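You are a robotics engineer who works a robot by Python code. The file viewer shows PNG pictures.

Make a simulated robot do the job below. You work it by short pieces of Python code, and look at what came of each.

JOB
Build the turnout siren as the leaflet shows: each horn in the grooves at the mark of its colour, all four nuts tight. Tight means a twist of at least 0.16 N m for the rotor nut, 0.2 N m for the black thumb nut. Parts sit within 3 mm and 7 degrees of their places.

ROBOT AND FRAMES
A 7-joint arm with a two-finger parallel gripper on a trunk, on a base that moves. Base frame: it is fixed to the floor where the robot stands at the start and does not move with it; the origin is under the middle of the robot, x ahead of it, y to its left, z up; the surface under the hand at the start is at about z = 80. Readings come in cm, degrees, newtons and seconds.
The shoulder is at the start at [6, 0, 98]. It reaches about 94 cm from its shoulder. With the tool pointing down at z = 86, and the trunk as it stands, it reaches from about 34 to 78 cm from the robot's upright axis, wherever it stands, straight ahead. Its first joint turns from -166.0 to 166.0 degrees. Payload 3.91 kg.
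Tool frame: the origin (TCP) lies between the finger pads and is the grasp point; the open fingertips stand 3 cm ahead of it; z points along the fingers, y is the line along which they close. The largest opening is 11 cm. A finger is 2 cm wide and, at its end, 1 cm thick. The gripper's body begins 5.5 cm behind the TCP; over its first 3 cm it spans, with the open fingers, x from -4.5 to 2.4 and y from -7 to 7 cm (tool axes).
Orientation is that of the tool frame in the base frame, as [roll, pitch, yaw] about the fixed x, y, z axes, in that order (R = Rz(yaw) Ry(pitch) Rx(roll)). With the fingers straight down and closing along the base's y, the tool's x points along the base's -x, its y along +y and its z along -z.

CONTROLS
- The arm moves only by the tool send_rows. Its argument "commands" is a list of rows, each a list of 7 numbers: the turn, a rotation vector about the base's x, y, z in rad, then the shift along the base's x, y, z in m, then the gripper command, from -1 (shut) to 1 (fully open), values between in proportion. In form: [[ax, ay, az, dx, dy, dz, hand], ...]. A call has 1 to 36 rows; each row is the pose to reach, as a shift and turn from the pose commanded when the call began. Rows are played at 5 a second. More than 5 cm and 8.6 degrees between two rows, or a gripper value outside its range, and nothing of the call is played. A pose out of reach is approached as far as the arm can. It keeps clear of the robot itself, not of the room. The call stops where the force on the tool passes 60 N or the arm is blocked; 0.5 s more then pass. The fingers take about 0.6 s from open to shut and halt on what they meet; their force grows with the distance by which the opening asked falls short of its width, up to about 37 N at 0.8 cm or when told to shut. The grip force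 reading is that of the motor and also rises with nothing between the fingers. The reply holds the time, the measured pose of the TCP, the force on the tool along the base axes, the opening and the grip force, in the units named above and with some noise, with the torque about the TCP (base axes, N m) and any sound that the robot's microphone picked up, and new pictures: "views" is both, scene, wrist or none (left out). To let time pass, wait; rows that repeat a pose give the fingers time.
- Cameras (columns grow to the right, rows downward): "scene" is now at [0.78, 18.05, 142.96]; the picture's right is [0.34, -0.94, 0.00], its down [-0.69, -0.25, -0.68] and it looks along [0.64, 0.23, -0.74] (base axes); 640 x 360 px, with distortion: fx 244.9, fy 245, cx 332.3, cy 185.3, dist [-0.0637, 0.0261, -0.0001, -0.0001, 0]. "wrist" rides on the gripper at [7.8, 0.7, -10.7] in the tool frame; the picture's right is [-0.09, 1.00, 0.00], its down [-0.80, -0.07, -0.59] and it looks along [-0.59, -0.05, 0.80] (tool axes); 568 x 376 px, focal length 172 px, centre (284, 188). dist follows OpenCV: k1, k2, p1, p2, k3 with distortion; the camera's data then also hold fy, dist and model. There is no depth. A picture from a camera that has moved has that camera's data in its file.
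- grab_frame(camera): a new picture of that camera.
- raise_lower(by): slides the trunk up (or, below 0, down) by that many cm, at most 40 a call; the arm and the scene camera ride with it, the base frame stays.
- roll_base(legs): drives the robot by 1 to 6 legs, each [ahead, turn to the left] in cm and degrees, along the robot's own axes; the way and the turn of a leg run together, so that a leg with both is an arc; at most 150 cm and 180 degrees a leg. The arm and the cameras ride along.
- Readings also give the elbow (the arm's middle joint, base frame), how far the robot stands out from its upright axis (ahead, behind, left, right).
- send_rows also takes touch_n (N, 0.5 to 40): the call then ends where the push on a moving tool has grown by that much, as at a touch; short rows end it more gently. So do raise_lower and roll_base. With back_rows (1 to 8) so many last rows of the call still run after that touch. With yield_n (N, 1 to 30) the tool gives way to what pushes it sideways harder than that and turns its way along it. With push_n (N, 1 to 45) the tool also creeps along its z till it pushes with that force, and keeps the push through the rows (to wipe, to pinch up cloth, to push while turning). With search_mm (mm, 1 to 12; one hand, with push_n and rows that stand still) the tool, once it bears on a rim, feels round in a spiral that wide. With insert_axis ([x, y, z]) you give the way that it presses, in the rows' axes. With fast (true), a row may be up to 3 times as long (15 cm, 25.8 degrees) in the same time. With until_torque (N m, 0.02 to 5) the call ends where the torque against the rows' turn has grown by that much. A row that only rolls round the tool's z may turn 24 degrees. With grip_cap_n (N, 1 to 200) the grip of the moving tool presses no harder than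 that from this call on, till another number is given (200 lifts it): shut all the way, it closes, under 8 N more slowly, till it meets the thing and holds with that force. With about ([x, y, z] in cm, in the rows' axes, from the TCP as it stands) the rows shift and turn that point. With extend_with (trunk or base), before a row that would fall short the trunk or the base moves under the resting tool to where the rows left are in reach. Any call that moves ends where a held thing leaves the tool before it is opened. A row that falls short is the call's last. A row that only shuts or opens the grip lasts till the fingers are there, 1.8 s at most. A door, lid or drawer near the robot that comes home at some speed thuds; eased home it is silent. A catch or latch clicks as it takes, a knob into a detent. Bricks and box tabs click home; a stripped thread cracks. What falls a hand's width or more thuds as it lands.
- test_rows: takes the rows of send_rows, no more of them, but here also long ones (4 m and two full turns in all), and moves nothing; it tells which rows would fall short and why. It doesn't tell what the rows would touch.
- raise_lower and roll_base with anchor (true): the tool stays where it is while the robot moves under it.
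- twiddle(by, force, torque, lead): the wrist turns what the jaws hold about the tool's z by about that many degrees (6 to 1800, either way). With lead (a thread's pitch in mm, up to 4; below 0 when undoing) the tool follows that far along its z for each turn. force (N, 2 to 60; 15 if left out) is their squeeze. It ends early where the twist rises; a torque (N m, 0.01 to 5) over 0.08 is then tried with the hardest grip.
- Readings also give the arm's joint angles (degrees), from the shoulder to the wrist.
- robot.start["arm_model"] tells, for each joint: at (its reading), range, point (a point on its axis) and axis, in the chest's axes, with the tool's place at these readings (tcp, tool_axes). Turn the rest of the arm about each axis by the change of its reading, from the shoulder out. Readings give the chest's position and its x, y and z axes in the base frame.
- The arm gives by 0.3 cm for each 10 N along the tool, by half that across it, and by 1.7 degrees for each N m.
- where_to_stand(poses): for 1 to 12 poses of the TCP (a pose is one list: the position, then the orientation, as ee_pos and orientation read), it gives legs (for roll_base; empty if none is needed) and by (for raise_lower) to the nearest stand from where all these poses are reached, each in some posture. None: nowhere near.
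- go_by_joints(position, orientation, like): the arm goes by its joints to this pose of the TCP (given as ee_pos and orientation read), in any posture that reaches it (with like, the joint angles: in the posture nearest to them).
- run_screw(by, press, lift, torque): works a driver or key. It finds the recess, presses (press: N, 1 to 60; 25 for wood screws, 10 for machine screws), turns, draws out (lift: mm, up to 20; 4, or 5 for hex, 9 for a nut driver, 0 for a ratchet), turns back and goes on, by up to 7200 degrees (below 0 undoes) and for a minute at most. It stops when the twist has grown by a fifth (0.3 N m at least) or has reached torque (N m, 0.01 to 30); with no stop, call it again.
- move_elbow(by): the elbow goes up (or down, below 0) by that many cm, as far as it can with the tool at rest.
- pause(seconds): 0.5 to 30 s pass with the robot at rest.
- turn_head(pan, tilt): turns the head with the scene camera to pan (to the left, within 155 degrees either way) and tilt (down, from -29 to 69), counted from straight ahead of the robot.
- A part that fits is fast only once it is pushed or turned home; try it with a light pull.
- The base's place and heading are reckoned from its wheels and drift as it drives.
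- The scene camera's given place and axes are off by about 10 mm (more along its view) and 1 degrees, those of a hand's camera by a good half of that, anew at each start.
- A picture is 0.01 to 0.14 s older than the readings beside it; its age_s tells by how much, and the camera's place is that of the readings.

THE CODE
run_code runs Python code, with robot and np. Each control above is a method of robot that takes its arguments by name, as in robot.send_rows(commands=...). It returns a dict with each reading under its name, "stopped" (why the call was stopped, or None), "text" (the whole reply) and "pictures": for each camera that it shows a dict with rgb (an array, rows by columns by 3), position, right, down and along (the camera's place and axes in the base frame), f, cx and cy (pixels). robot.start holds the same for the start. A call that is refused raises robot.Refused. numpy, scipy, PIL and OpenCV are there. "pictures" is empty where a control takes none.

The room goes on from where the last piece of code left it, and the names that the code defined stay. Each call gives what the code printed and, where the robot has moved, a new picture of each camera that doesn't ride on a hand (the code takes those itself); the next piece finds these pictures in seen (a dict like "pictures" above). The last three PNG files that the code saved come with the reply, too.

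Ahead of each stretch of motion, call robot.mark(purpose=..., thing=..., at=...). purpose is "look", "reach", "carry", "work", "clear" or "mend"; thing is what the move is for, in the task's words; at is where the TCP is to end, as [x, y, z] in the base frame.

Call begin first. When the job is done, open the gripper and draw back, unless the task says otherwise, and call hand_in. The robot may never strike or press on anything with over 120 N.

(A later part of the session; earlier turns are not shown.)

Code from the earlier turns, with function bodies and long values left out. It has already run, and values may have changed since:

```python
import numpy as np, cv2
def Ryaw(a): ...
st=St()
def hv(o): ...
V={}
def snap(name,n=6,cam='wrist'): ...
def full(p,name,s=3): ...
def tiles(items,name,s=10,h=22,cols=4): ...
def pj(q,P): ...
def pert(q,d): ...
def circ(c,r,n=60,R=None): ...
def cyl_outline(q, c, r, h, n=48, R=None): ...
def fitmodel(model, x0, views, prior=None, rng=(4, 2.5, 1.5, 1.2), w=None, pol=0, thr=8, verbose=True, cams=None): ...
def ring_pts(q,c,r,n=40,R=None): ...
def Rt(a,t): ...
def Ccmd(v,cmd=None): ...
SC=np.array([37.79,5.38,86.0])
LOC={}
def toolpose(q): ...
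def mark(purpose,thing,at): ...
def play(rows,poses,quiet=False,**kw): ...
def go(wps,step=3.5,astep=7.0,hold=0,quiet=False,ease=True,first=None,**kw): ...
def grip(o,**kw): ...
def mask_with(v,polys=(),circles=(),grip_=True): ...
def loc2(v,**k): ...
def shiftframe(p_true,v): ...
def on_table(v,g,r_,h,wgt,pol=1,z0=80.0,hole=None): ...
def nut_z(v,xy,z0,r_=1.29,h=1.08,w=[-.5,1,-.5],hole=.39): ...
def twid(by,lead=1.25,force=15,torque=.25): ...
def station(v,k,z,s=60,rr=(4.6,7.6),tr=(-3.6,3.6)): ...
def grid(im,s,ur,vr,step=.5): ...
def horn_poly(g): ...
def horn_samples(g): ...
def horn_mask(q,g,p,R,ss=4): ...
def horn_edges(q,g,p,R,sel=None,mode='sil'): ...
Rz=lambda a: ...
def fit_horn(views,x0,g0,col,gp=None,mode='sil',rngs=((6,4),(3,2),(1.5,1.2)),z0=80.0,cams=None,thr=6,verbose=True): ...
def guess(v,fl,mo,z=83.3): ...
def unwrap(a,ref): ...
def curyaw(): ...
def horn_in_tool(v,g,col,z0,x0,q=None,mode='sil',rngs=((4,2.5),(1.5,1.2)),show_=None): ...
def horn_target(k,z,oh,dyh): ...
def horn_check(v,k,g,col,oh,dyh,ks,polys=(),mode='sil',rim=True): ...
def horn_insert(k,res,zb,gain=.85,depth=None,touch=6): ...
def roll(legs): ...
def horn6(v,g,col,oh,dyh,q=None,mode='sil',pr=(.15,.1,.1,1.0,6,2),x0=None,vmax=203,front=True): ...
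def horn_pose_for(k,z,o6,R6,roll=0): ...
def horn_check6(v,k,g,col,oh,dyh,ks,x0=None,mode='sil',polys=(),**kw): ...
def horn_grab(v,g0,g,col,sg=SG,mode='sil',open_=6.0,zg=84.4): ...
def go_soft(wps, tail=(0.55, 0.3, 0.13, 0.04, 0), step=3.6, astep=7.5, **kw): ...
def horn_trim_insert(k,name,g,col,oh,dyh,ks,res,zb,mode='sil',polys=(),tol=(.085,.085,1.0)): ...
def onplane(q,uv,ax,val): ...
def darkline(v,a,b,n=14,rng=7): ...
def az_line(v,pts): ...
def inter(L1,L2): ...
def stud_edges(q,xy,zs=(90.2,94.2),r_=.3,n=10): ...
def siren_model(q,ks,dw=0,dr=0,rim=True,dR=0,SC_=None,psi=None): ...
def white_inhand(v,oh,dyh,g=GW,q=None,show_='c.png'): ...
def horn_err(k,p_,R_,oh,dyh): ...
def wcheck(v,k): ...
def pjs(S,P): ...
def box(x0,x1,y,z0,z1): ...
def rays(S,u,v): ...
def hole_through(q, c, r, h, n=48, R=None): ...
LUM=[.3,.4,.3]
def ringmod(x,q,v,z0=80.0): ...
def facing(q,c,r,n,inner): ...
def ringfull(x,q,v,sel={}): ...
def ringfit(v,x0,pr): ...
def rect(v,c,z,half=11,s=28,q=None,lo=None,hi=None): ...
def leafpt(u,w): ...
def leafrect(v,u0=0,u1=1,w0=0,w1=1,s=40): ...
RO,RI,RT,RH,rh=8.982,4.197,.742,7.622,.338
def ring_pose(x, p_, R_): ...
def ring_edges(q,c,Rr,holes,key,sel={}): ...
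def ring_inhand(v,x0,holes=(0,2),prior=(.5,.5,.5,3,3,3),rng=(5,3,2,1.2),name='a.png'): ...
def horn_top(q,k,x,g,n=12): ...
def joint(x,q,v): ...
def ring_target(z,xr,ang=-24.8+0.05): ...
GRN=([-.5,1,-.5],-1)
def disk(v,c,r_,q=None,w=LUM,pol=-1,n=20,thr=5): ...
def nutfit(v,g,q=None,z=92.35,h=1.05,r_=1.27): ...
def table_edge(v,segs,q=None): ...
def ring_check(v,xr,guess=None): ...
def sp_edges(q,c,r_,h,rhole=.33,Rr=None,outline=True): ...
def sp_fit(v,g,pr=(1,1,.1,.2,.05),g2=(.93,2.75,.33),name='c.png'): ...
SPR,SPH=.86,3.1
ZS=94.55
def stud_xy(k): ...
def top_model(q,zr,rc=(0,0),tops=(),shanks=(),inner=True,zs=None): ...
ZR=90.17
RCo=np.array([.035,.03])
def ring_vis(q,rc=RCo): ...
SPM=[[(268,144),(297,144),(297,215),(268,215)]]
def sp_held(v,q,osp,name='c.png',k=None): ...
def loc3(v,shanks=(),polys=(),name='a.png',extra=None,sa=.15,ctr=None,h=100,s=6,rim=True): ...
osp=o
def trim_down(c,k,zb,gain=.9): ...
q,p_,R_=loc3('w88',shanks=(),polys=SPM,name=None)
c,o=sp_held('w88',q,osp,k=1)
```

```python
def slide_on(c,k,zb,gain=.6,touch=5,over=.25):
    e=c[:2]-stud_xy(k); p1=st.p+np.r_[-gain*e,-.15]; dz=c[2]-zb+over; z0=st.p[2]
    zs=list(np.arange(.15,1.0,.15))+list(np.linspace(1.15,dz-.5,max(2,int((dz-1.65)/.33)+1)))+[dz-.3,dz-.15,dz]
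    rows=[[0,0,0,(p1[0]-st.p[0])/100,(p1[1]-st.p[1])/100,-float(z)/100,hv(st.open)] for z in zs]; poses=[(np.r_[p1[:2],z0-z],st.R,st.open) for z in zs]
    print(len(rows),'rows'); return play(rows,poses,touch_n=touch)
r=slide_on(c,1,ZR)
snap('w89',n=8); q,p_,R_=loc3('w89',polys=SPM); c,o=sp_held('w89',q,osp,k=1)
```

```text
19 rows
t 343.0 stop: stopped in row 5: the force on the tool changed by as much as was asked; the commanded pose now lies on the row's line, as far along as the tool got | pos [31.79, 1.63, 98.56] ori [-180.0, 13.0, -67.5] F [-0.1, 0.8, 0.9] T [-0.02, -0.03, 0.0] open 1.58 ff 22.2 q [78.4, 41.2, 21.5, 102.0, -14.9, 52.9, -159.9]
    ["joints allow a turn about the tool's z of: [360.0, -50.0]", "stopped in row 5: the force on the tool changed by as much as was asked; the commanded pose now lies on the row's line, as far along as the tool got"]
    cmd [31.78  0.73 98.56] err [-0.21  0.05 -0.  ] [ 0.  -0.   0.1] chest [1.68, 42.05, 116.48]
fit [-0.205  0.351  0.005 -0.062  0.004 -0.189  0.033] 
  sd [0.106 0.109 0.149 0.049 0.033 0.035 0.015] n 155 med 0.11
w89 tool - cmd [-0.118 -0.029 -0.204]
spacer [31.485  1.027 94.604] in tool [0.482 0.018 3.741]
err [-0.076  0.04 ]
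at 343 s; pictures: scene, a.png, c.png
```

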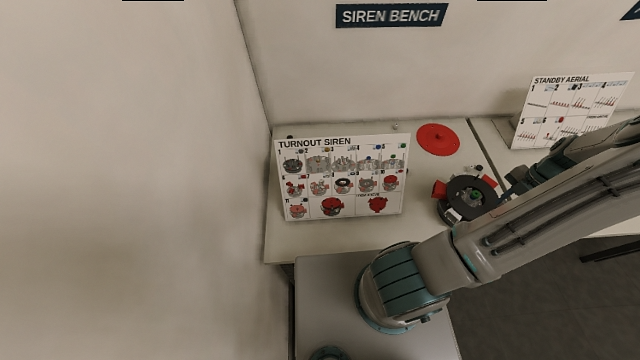

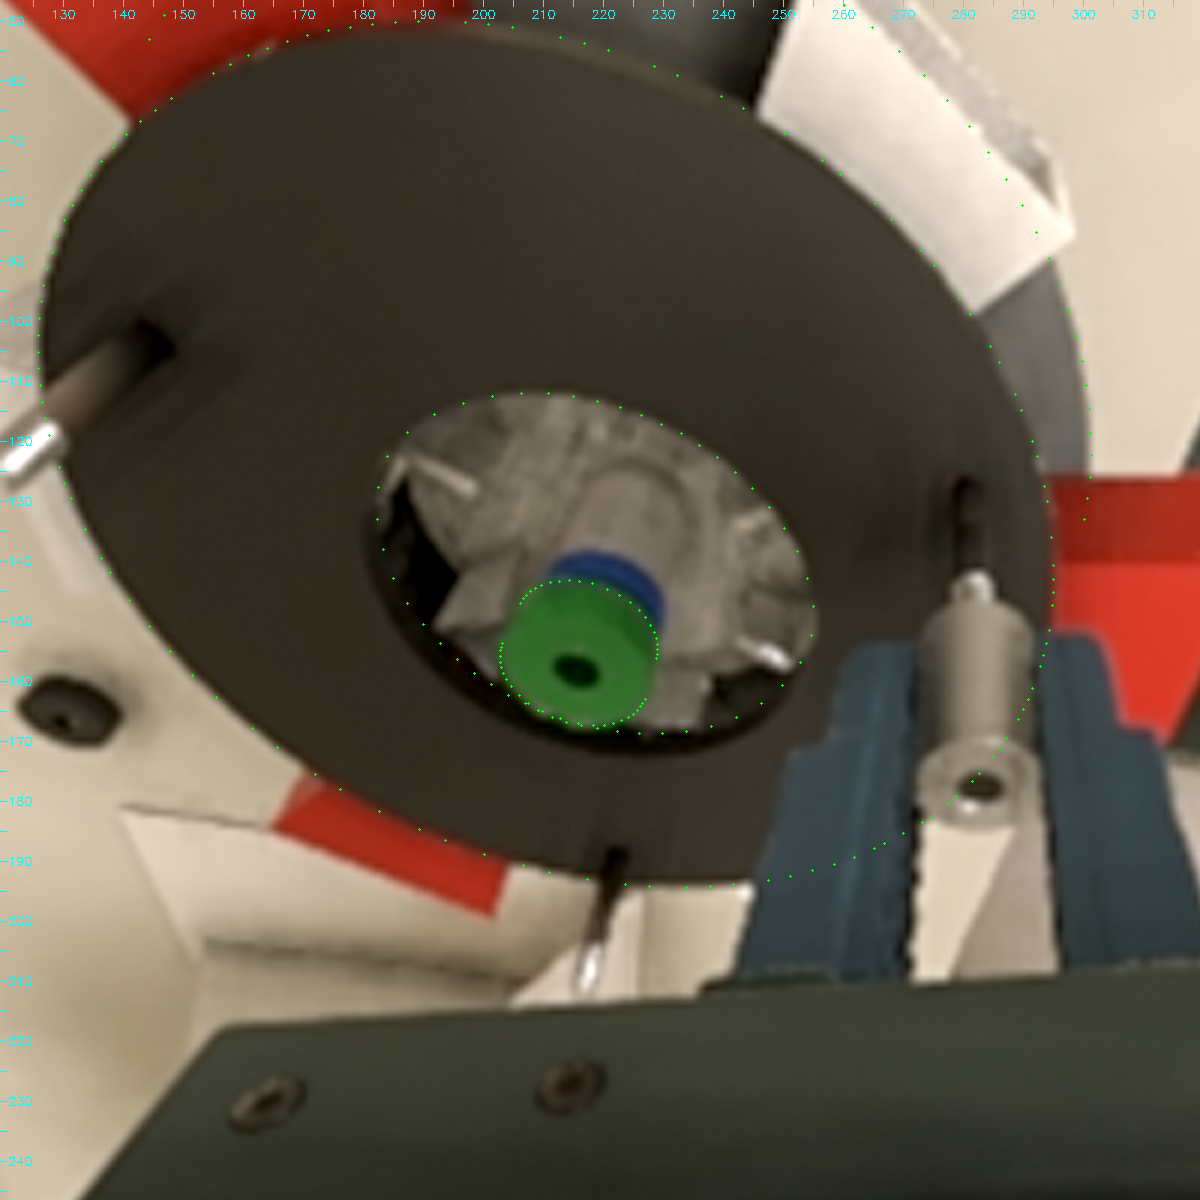

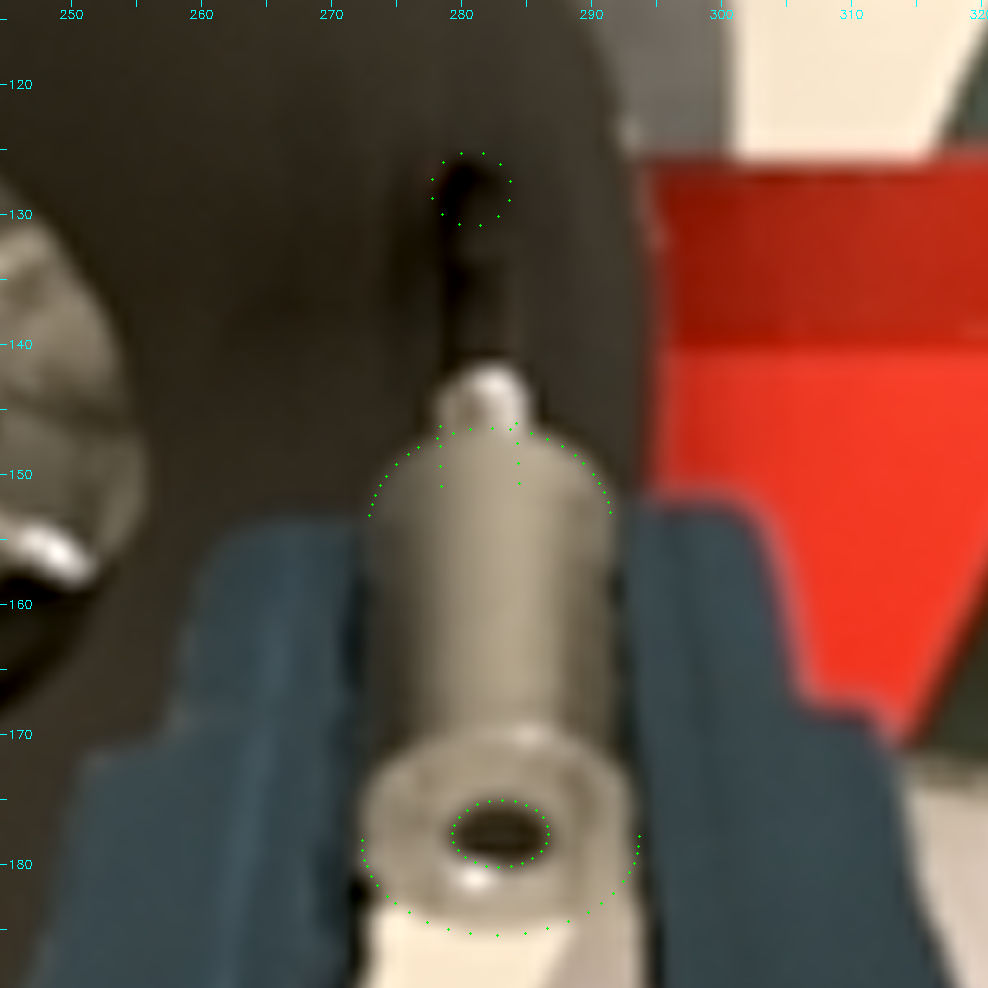

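```python
e=c[:2]-stud_xy(1)
r=go([(st.p+np.r_[-e*.9,0.0],)],quiet=True)
snap('w90',n=6); q,p_,R_=loc3('w90',polys=SPM,name=None); c,o=sp_held('w90',q,osp,k=1)
R_keep=st.R
r=play([[0,0,0,0,0,0,hv(0)]]*3,[(st.p,st.R,0)]*3,push_n=6,search_mm=2,insert_axis=[0,0,-1]); st.R=R_keep
print(r['text'][-700:])
snap('w91',n=8); q,p_,R_=loc3('w91',polys=SPM); c,o=sp_held('w91',q,osp,k=1)
```

```text
fit [-0.183  0.419 -0.001 -0.012  0.022 -0.21   0.044] 
  sd [0.105 0.116 0.149 0.049 0.032 0.037 0.022] n 155 med 0.1
w90 tool - cmd [-0.078 -0.007 -0.217]
spacer [31.592  1.013 94.591] in tool [0.484 0.016 3.741]
err [0.03  0.026]
t 350.6 stop: stopped in row 3: it sank and bears again, or is held from two sides; the commanded pose is now the measured one | pos [31.99, 1.37, 94.32] ori [-179.5, 12.9, -67.3] F [-0.3, 0.4, 0.0] T [0.01, -0.03, 0.01] open 1.58 ff 21.8 q [77.7, 45.9, 20.4, 101.7, -16.4, 48.5, -159.3]
    ['mean force: [0.08, -0.31, 1.84]', "joints allow a turn about the tool's z of: [360.0, -50.0]", 'the tool went since the first touch: [0.0, -0.1, -3.03]', 'stopped in row 3: it sank and bears again, or is held from two sides; the commanded pose is now the measured one']
    cmd [31.77  0.52 94.32] err [0. 0. 0.] [0. 0. 0.] chest [1.68, 42.05, 116.48]
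3, 0.4, 0.0]
mean force: [0.08, -0.31, 1.84]
wrist_torque: [0.01, -0.03, 0.01]
opening: 1.58
finger_force: 21.8
joint angles: [77.7, 45.9, 20.4, 101.7, -16.4, 48.5, -159.3]
elbow: [16.44, 13.64, 140.45]
joints allow a turn about the tool's z of: [360.0, -50.0]
the tool went since the first touch: [0.0, -0.1, -3.03]
trunk travel left (down, up): [-60.9, 0.1]
robot x, y, heading: [1.72, 42.16, 2.6]
stands out: [35.8, 25.1, 25.8, 54.4]
chest position: [1.68, 42.05, 116.48]
chest axes: [[0.9991, 0.0427, 0.0], [-0.0427, 0.9991, 0.0001], [0.0, -0.0001, 1.0]]
head pan, tilt: [-5.1, 58.0]
stopped in row 3: it sank and bears again, or is held from two sides; the commanded pose is now the measured one
fit [ 0.085  0.027  0.003 -0.007 -0.017 -0.245  0.094] 
  sd [0.102 0.089 0.148 0.042 0.025 0.029 0.018] n 122 med 0.12
w91 tool - cmd [-0.012 -0.004 -0.23 ]
spacer [31.575  0.86  90.337] in tool [0.476 0.04  3.743]
err [ 0.013 -0.127]
at 351 s; pictures: scene, a.png, c.png
```

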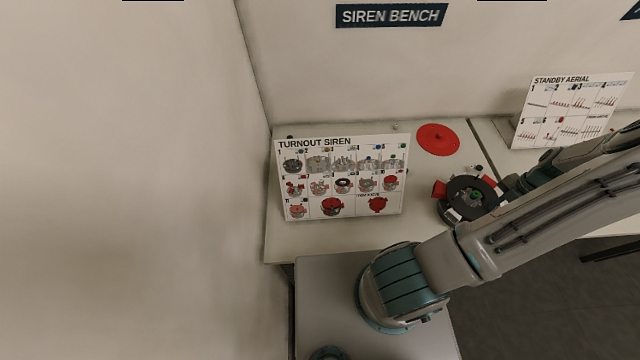

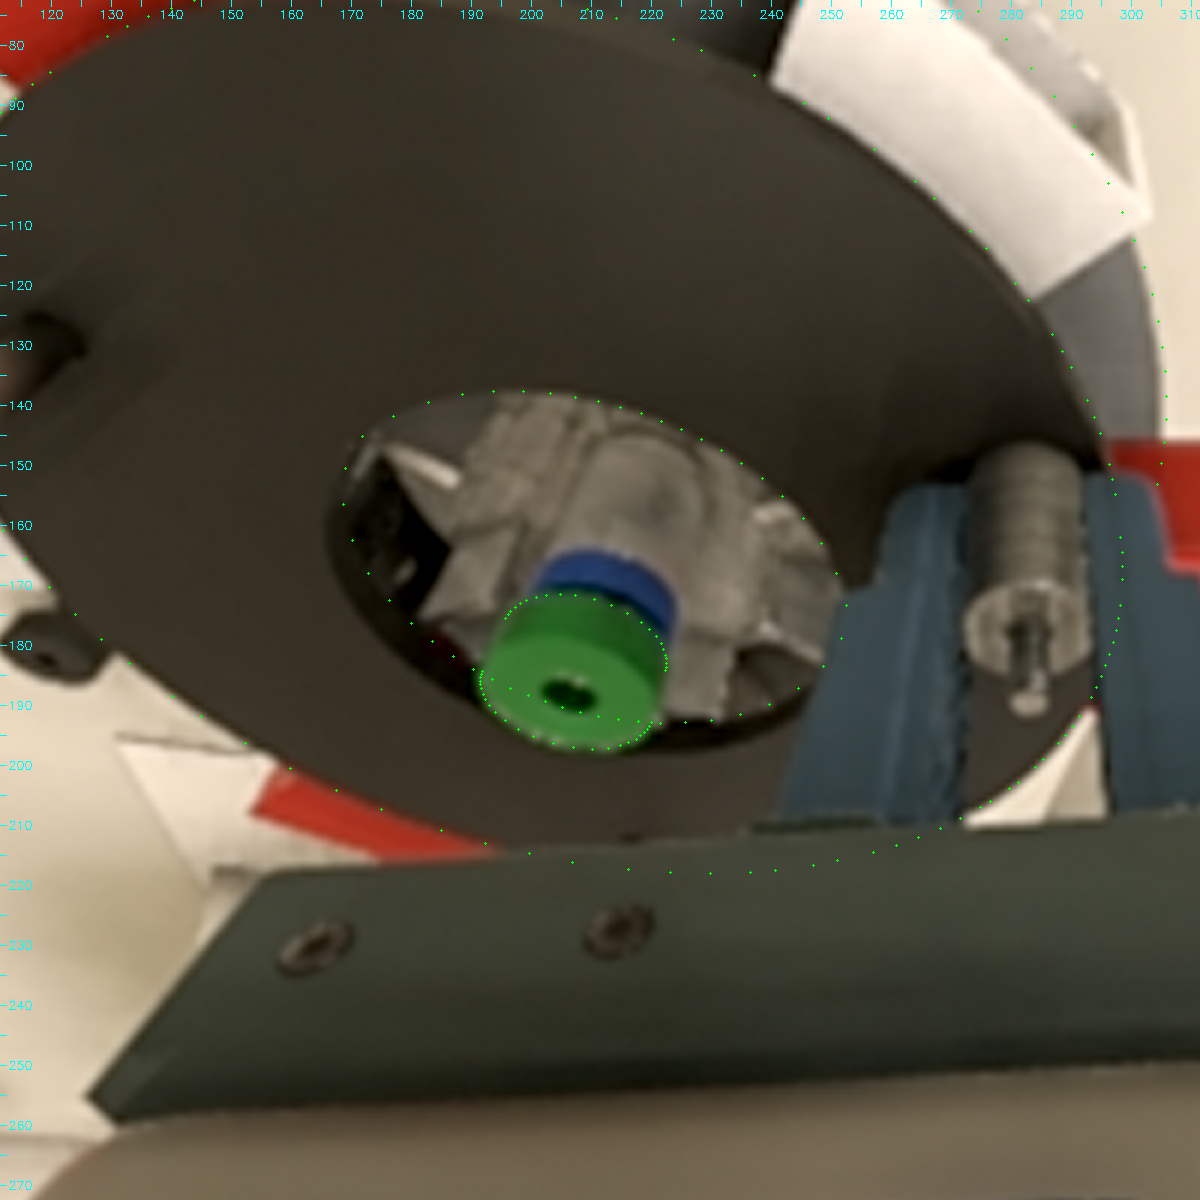

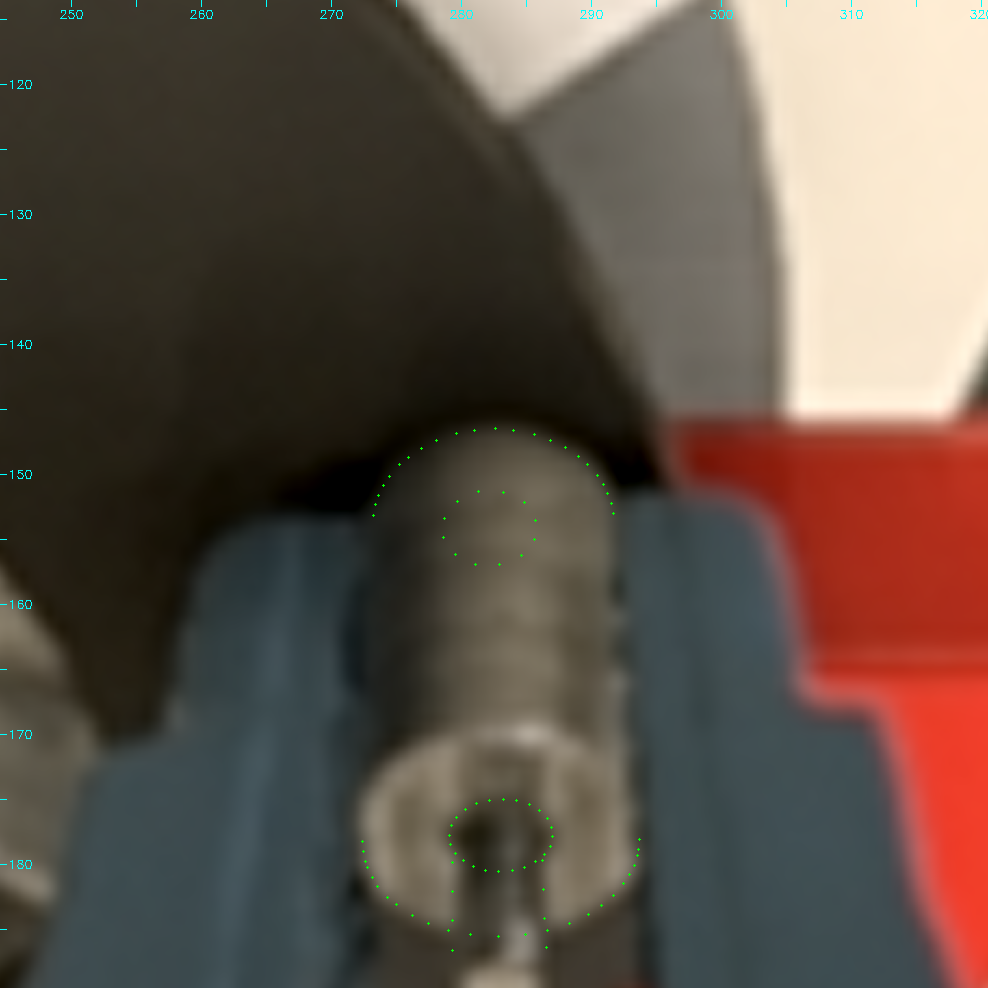

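```python
shiftframe(np.r_[p_[:2],st.p[2]],'w91')
p0=st.p.copy(); S2=np.array([55.85,-4.55]); R2=Ryaw(75)
mark('clear','spacer',p0+[0,0,5.5])
r=go([(p0,None,2.8)],quiet=True)
wp=[(p0+[0,0,3],None,3.0),(p0+[0.3,-0.2,5.6],)]
r=go(wp,step=2.2,quiet=True); snap('w92')
mark('reach','spacer',np.r_[S2,83.9])
wp=[([37,-1,101],Rt(104,10)),([48,-3.5,100.5],Rt(86,3),3.6),([55,-4.5,94],R2),(np.r_[S2,87.6],)]
r=go(wp,step=3.4); print(r['elbow'])
snap('w93'); full(V['w92'],'a.png'); full(V['w93'],'b.png')
x=sp_fit('w93',S2,pr=(1,1,.05,.1,.02),g2=(SPR,SPH,.31))
```

```text
t 355.0 stop: None | pos [56.04, -3.25, 87.46] ori [-179.9, -0.3, -104.4] F [-0.8, -0.2, -0.4] T [-0.04, 0.03, -0.01] open 3.63 ff 0.1 q [50.6, 68.7, 10.1, 60.4, -12.2, 51.5, -112.4]
    ["joints allow a turn about the tool's z of: [320.0, -70.0]"]
    cmd [55.85 -4.55 87.6 ] err [-0.08  0.28 -0.14] [-0.32 -0.02  0.2 ] chest [1.68, 42.06, 116.49]
[33.05, 15.72, 126.7]
fit [55.913 -4.746  0.856  3.097  0.314] 
  sd [0.008 0.015 0.01  0.044 0.007] n 68 med 0.08
at 355 s; pictures: scene, a.png, b.png, c.png
```

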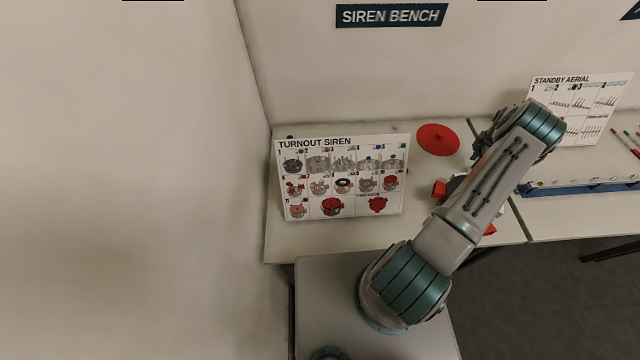

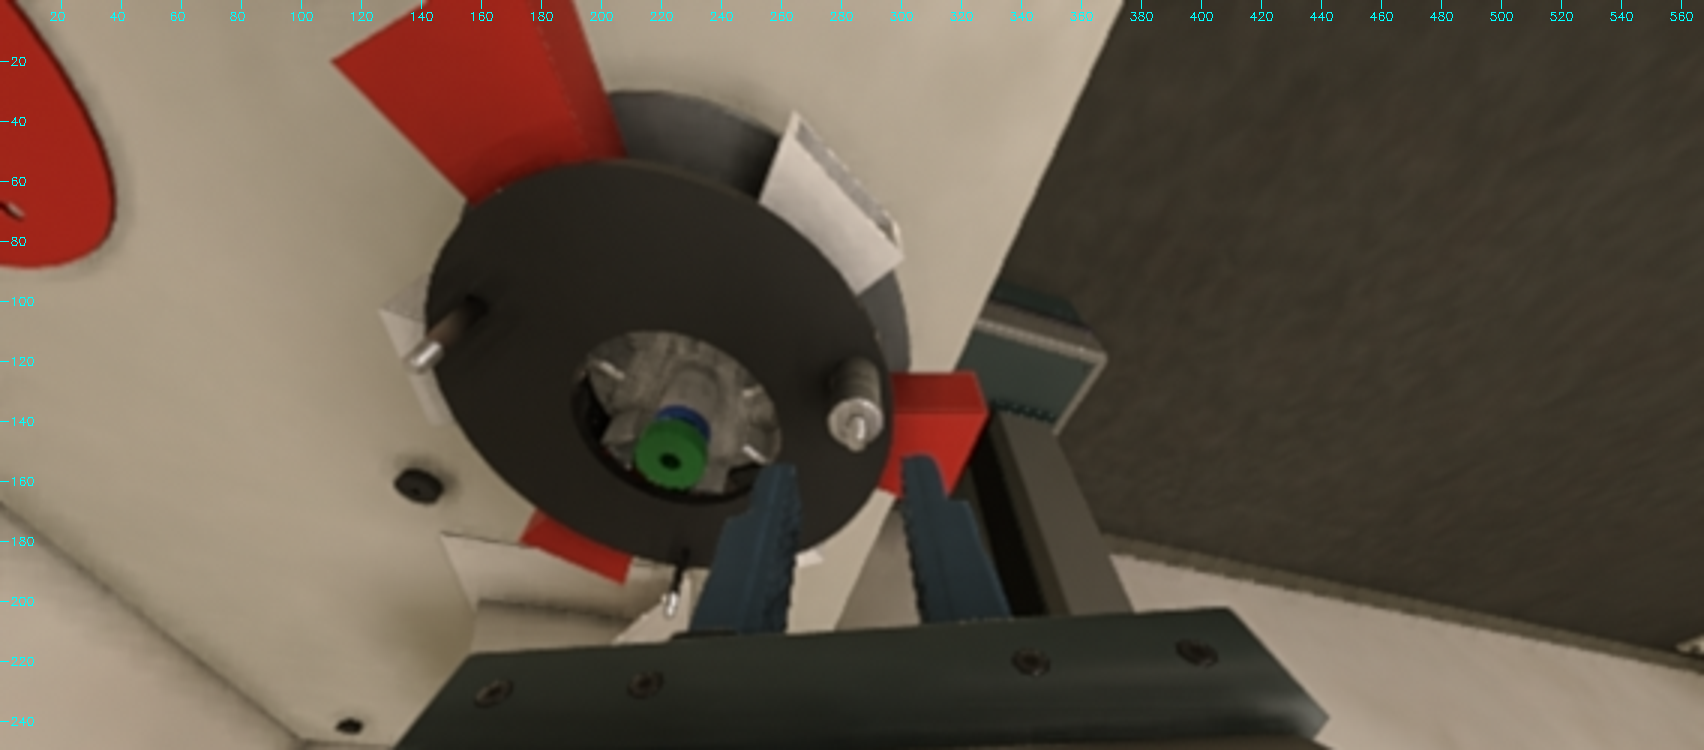

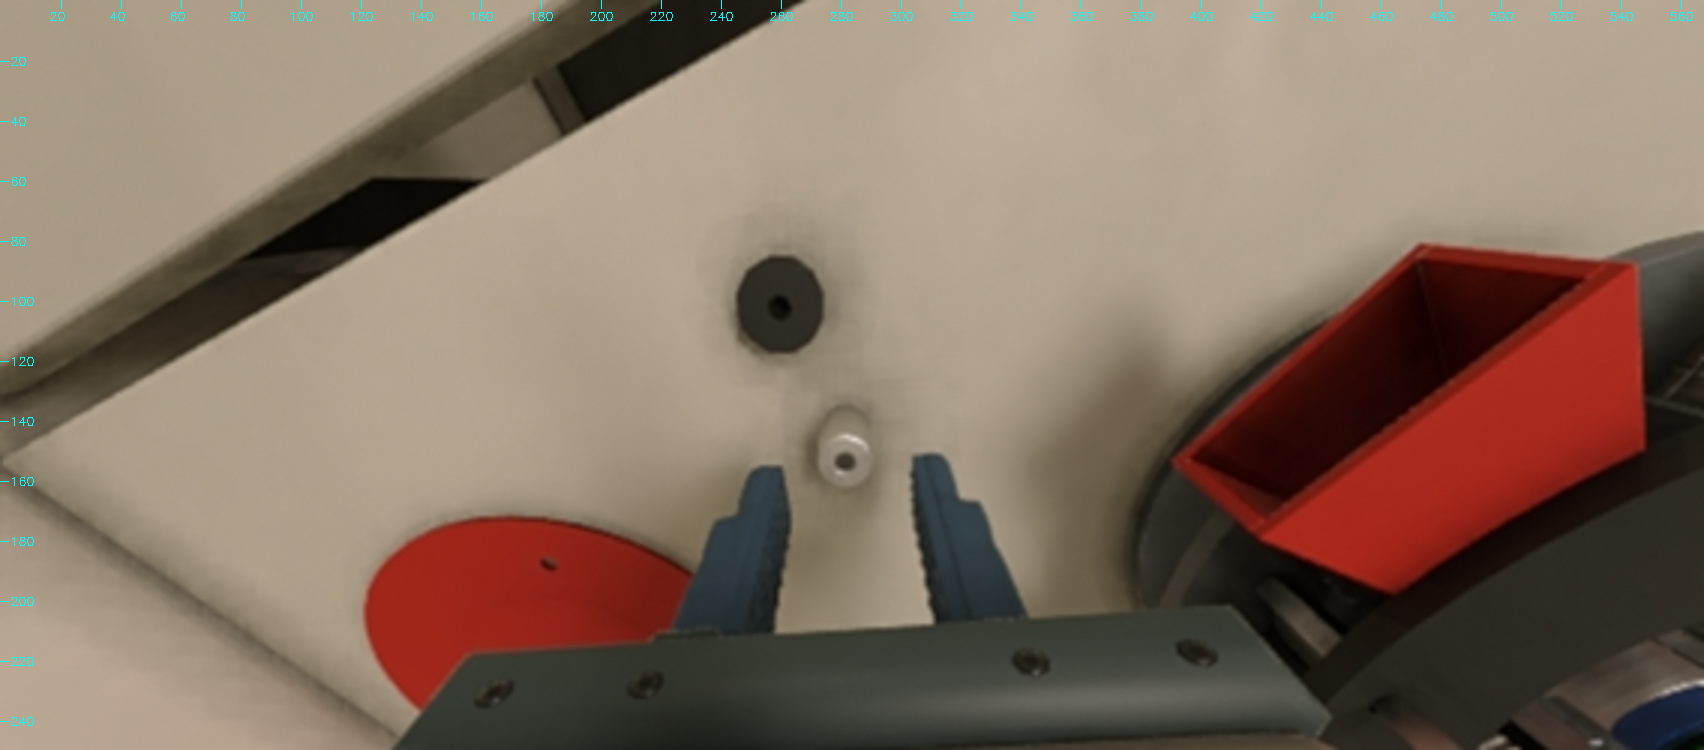

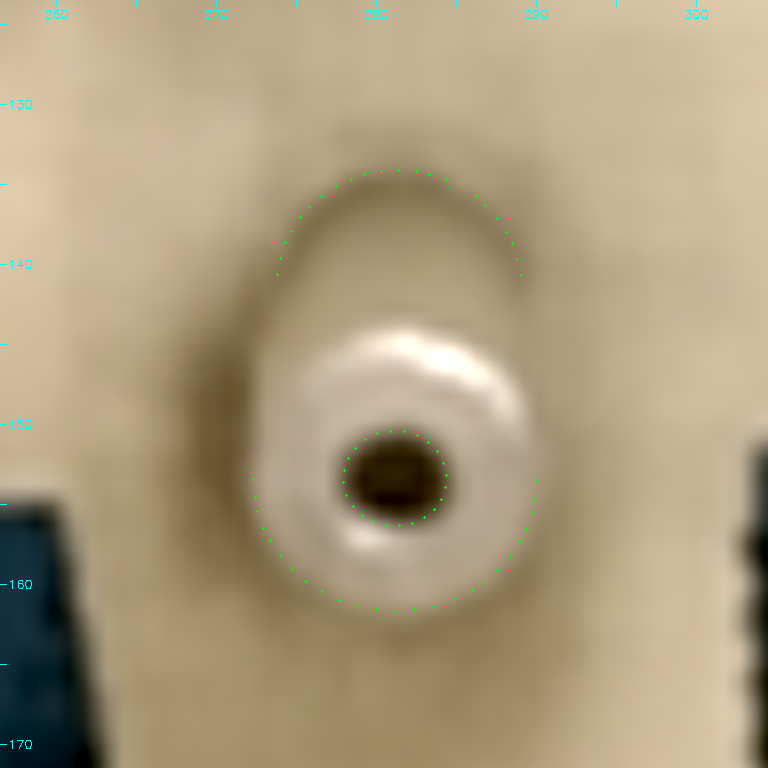

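```python
G=np.r_[x[:2]+[0,.05],83.85]
r=go([(G+[0,0,2.0],None,3.2),(G,)],step=.9,touch_n=5)
assert not r['stopped']
r=grip(0,grip_cap_n=25)
snap('w94'); x=sp_fit('w94',G,pr=(1,1,.01,.02,.02),g2=(SPR,SPH,.31),name='b.png')
q=Ccmd('w94'); p_,R_=toolpose(q); osp=R_.inv().apply(np.r_[x[:2],80.]-p_); print(osp)
R=Ryaw(62); T=np.r_[stud_xy(2),ZS+1.6]-R.apply(osp)
mark('carry','spacer',T-[0,0,6])
wp=[(st.p+[0.1,0,4],),(st.p+[-1,.6,12],Ryaw(72)),(T+[4,-2.3,2.0],Ryaw(65)),(T+[0.3,-0.2,1.4],R),(T,)]
r=go_soft(wp,step=3.2)
snap('w95',n=8); SPM=[[(268,146),(297,146),(297,215),(268,215)]]
q,p_,R_=loc3('w95',polys=SPM); c,o=sp_held('w95',q,osp,k=2)
```

```text
t 357.1 stop: None | pos [56.07, -3.44, 83.82] ori [-180.0, -0.2, -104.4] F [0.1, 0.3, -0.1] T [0.01, -0.03, 0.0] open 3.2 ff 0.1 q [50.4, 73.0, 9.8, 57.8, -12.5, 49.9, -112.5]
    ["joints allow a turn about the tool's z of: [320.0, -70.0]"]
    cmd [55.91 -4.7  83.85] err [-0.11  0.24 -0.03] [-0.19  0.05  0.2 ] chest [1.69, 42.05, 116.49]
t 358.1 stop: None | pos [56.09, -3.49, 83.77] ori [-180.0, -0.2, -104.4] F [-0.3, 0.1, -0.2] T [-0.02, 0.01, 0.0] open 1.63 ff 22.2 q [50.4, 73.2, 9.9, 57.5, -12.5, 50.1, -112.6]
    ['mean force: [-0.17, -0.34, 0.2]', "joints allow a turn about the tool's z of: [320.0, -70.0]"]
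    cmd [55.91 -4.7  83.85] err [-0.09  0.19 -0.08] [-0.19  0.05  0.2 ] chest [1.69, 42.05, 116.49]
fit [55.874 -4.719  0.857  3.103  0.315] 
  sd [0.007 0.01  0.006 0.017 0.006] n 67 med 0.1
[0.03301563 0.03167104 3.85      ]
t 361.5 stop: None | pos [44.87, 3.28, 99.98] ori [-179.5, -0.1, -117.3] F [-0.8, -0.1, -0.8] T [-0.02, 0.01, -0.02] open 1.63 ff 21.4 q [55.4, 39.6, 9.0, 97.5, -8.4, 43.1, -102.5]
    ["joints allow a turn about the tool's z of: [330.0, -110.0]"]
    cmd [ 44.75   2.2  100.  ] err [-0.1   0.14 -0.02] [-0.32 -0.4   0.3 ] chest [1.69, 42.05, 116.49]
fit [-0.24  -0.16  -0.003 -0.043  0.069 -0.209 -0.043] 
  sd [0.102 0.112 0.149 0.049 0.039 0.029 0.015] n 159 med 0.11
w95 tool - cmd [-0.012  0.023 -0.224]
spacer [44.701  2.2   95.926] in tool [0.028 0.042 3.85 ]
err [-0.008  0.017]
at 362 s; pictures: scene, b.png, a.png, c.png
```

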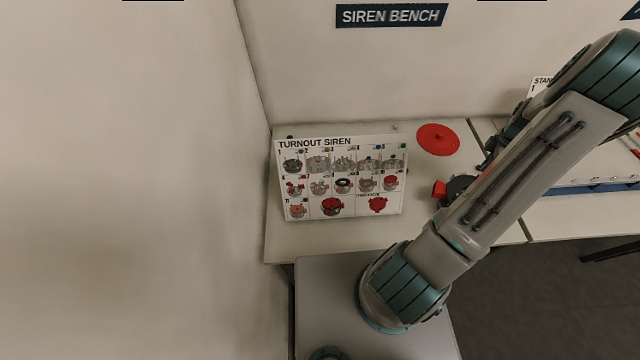

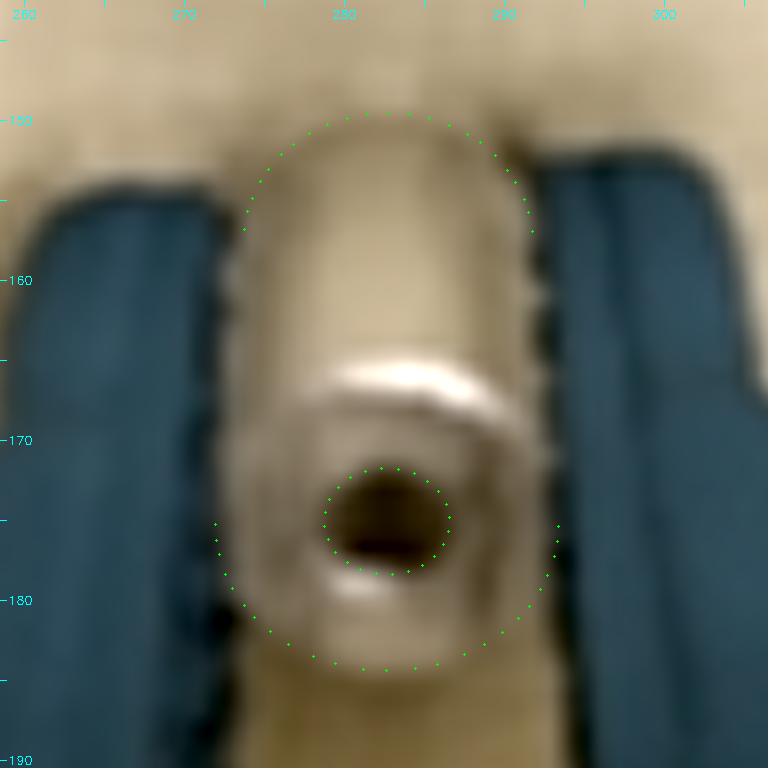

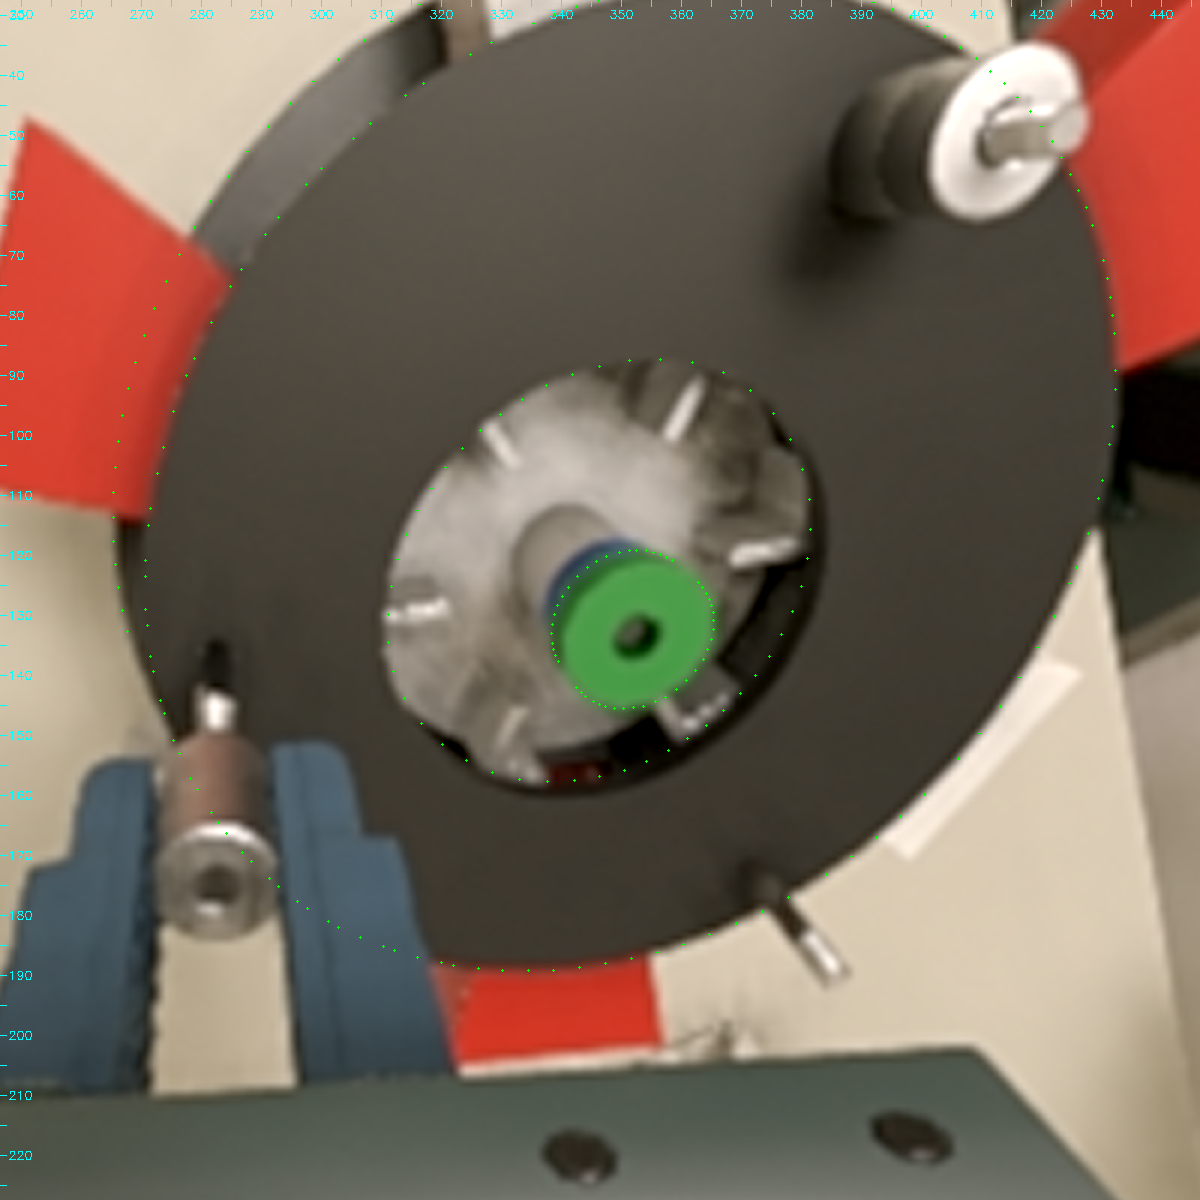

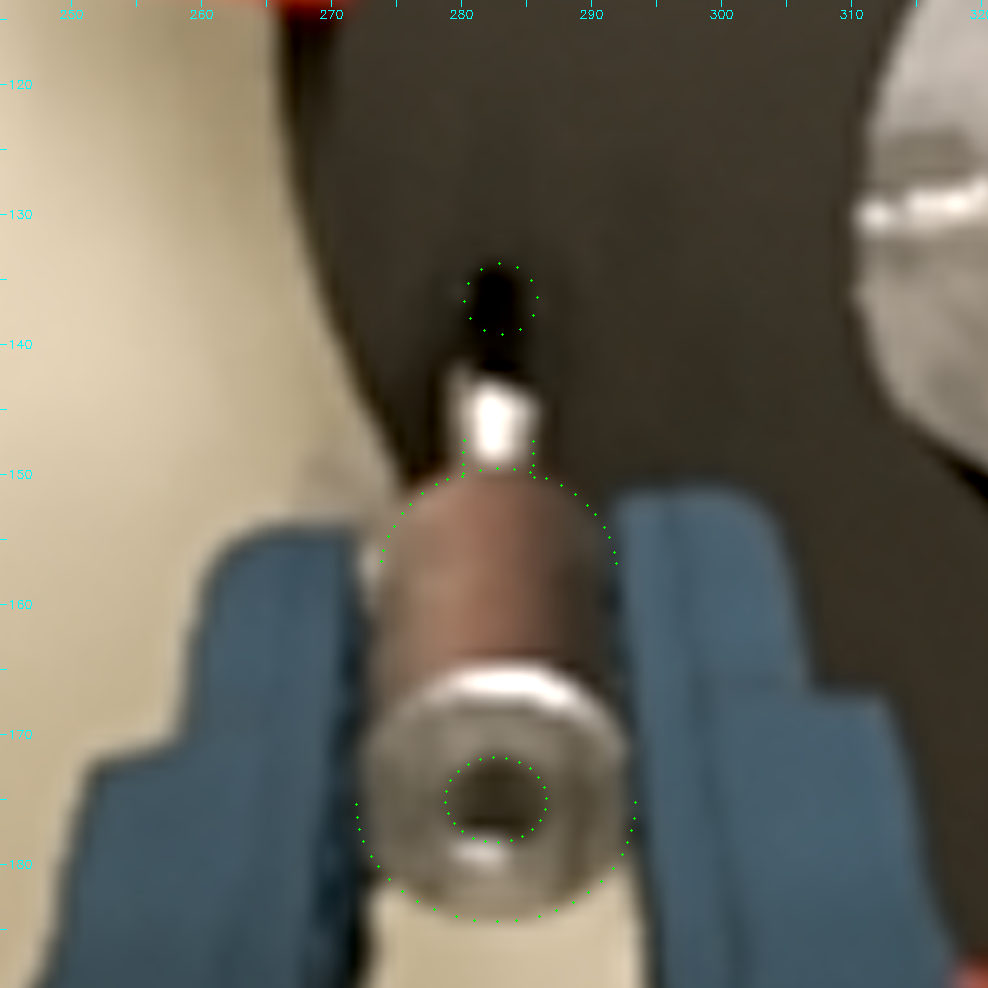

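```python
osp=o
def slide_on(c,k,zb,d=(0,0),touch=5,over=.3):
    e=np.array(d); dz=c[2]-zb+over; z0=st.p[2]; h=c[2]-ZS
    zs=list(np.arange(.4,h-.25,.4))+list(np.arange(h-.2,h+.55,.15)); zs+=list(np.linspace(zs[-1]+.3,dz-.6,max(2,int((dz-.9-zs[-1])/.35)+1)))+[dz-.4,dz-.2,dz]
    rows=[[0,0,0,e[0]/100,e[1]/100,-float(z)/100,hv(st.open)] for z in zs]; poses=[(np.r_[st.p[:2]+e,z0-z],st.R,st.open) for z in zs]
    print(len(rows),'rows'); return play(rows,poses,touch_n=touch)
r=slide_on(c,2,ZR,d=(.03,-.04))
snap('w96',n=8); q,p_,R_=loc3('w96',polys=SPM); c,o=sp_held('w96',q,osp,k=2)
```

```text
20 rows
t 364.3 stop: stopped in row 11: the force on the tool changed by as much as was asked; the commanded pose now lies on the row's line, as far along as the tool got | pos [44.86, 3.3, 97.39] ori [-179.5, -0.1, -117.3] F [-0.2, -0.5, -0.3] T [-0.03, 0.01, -0.01] open 1.63 ff 21.8 q [55.1, 42.3, 8.6, 97.6, -8.9, 40.3, -102.1]
    ["joints allow a turn about the tool's z of: [330.0, -110.0]", "stopped in row 11: the force on the tool changed by as much as was asked; the commanded pose now lies on the row's line, as far along as the tool got"]
    cmd [44.78  2.16 97.4 ] err [-0.14  0.2  -0.01] [-0.32 -0.4   0.3 ] chest [1.69, 42.04, 116.49]
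fit [-0.377 -0.214  0.003 -0.082  0.088 -0.188 -0.031] 
  sd [0.092 0.115 0.149 0.045 0.031 0.026 0.014] n 149 med 0.11
w96 tool - cmd [-0.042  0.016 -0.214]
spacer [44.695  2.159 93.334] in tool [0.019 0.059 3.85 ]
err [-0.014 -0.024]
at 364 s; pictures: scene, a.png, c.png
```

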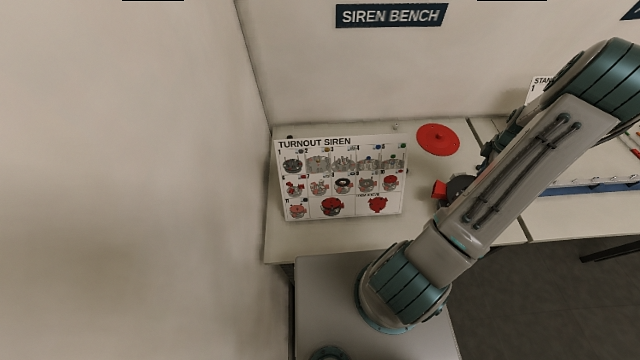

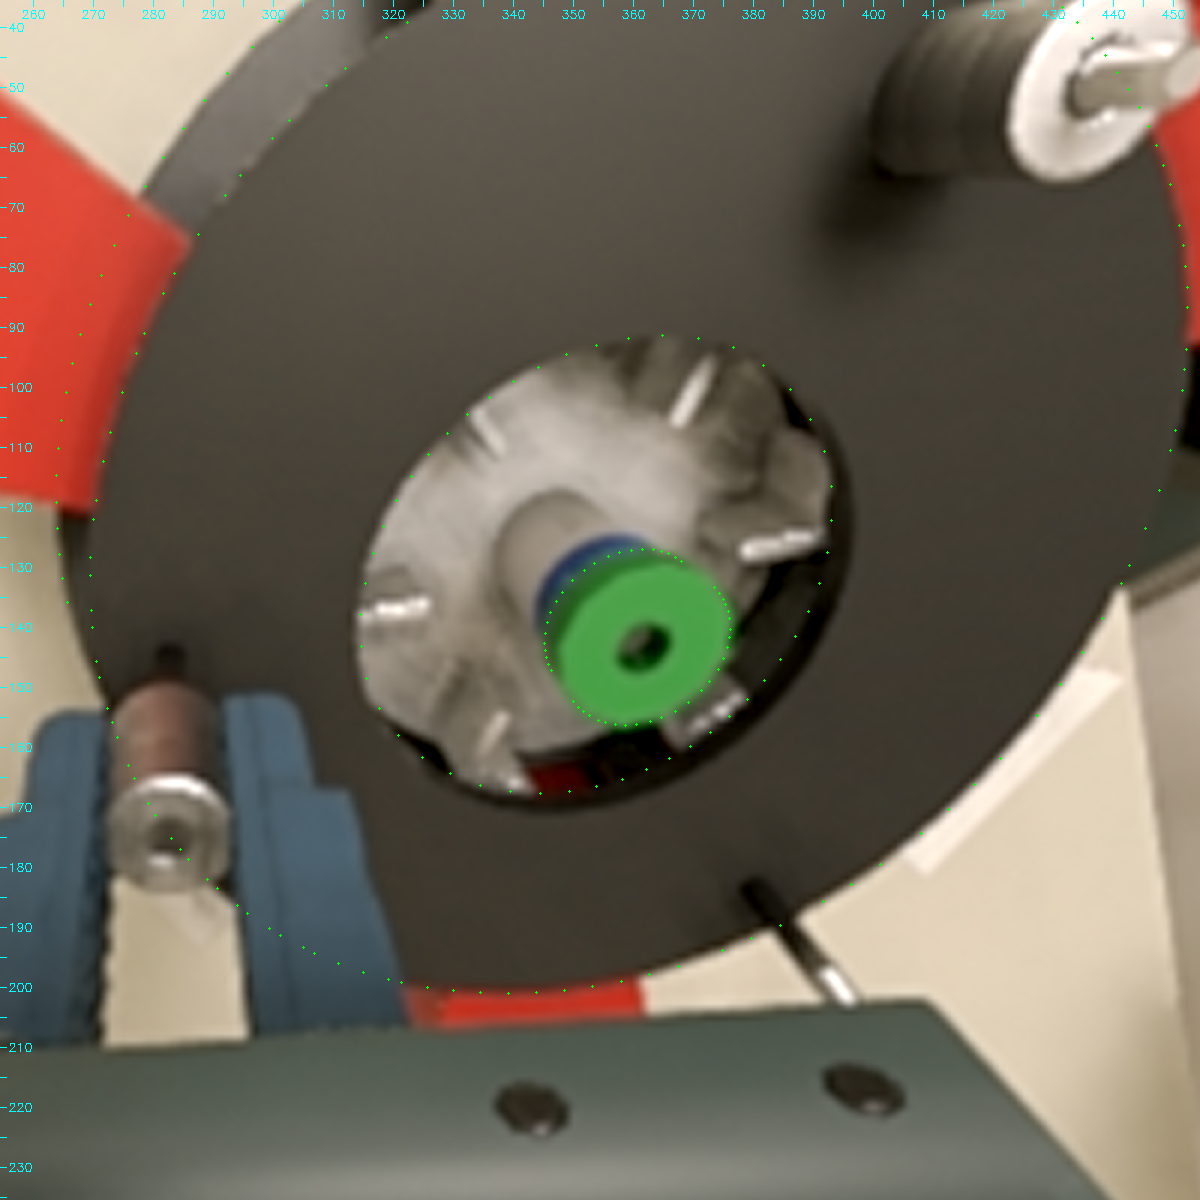

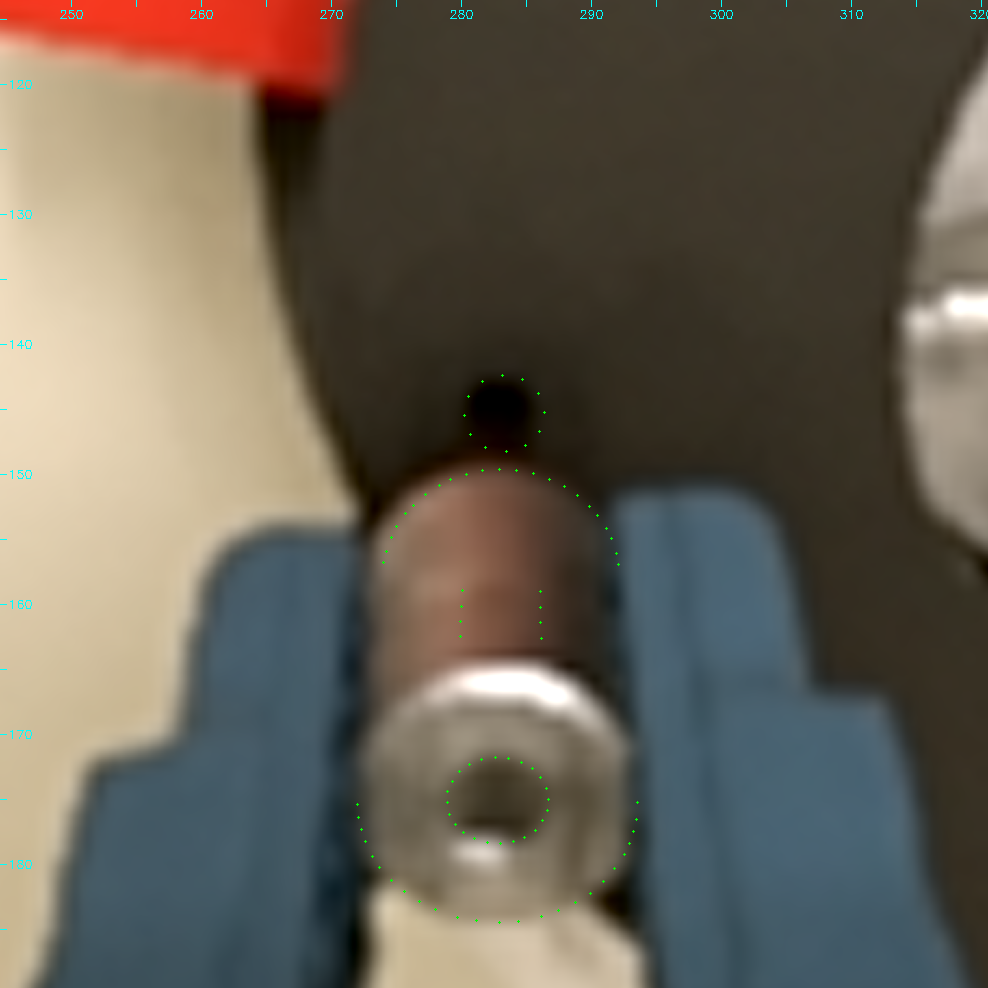

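```python
def feel(push=6,mm=1.5,g=0):
    Rk=st.R; r=play([[0,0,0,0,0,0,hv(g)]]*3,[(st.p,st.R,g)]*3,push_n=push,search_mm=mm,insert_axis=[0,0,-1]); return r
r=feel()
snap('w97',n=8); q,p_,R_=loc3('w97',polys=SPM); c,o=sp_held('w97',q,osp,k=2)
```

```text
t 384.1 stop: None | pos [44.86, 3.11, 94.39] ori [-179.8, 0.1, -116.3] F [0.8, 2.5, 4.8] T [0.05, 0.02, -0.04] open 1.63 ff 21.8 q [55.6, 45.7, 9.1, 97.3, -10.5, 37.6, -102.1]
    ['mean force: [-0.75, 0.71, 4.92]', "joints allow a turn about the tool's z of: [330.0, -110.0]", 'the tool went since the first touch: [-0.04, -0.06, 0.0]']
    cmd [44.64  2.17 94.39] err [0. 0. 0.] [0. 0. 0.] chest [1.69, 42.09, 116.49]
fit [-0.067 -0.208  0.005  0.016 -0.04  -0.246 -0.052] 
  sd [0.079 0.098 0.149 0.037 0.024 0.02  0.012] n 130 med 0.12
w97 tool - cmd [ 0.055 -0.052 -0.239]
spacer [44.634  2.142 90.301] in tool [0.013 0.092 3.85 ]
err [-0.075 -0.041]
at 384 s; pictures: scene, a.png, c.png
```

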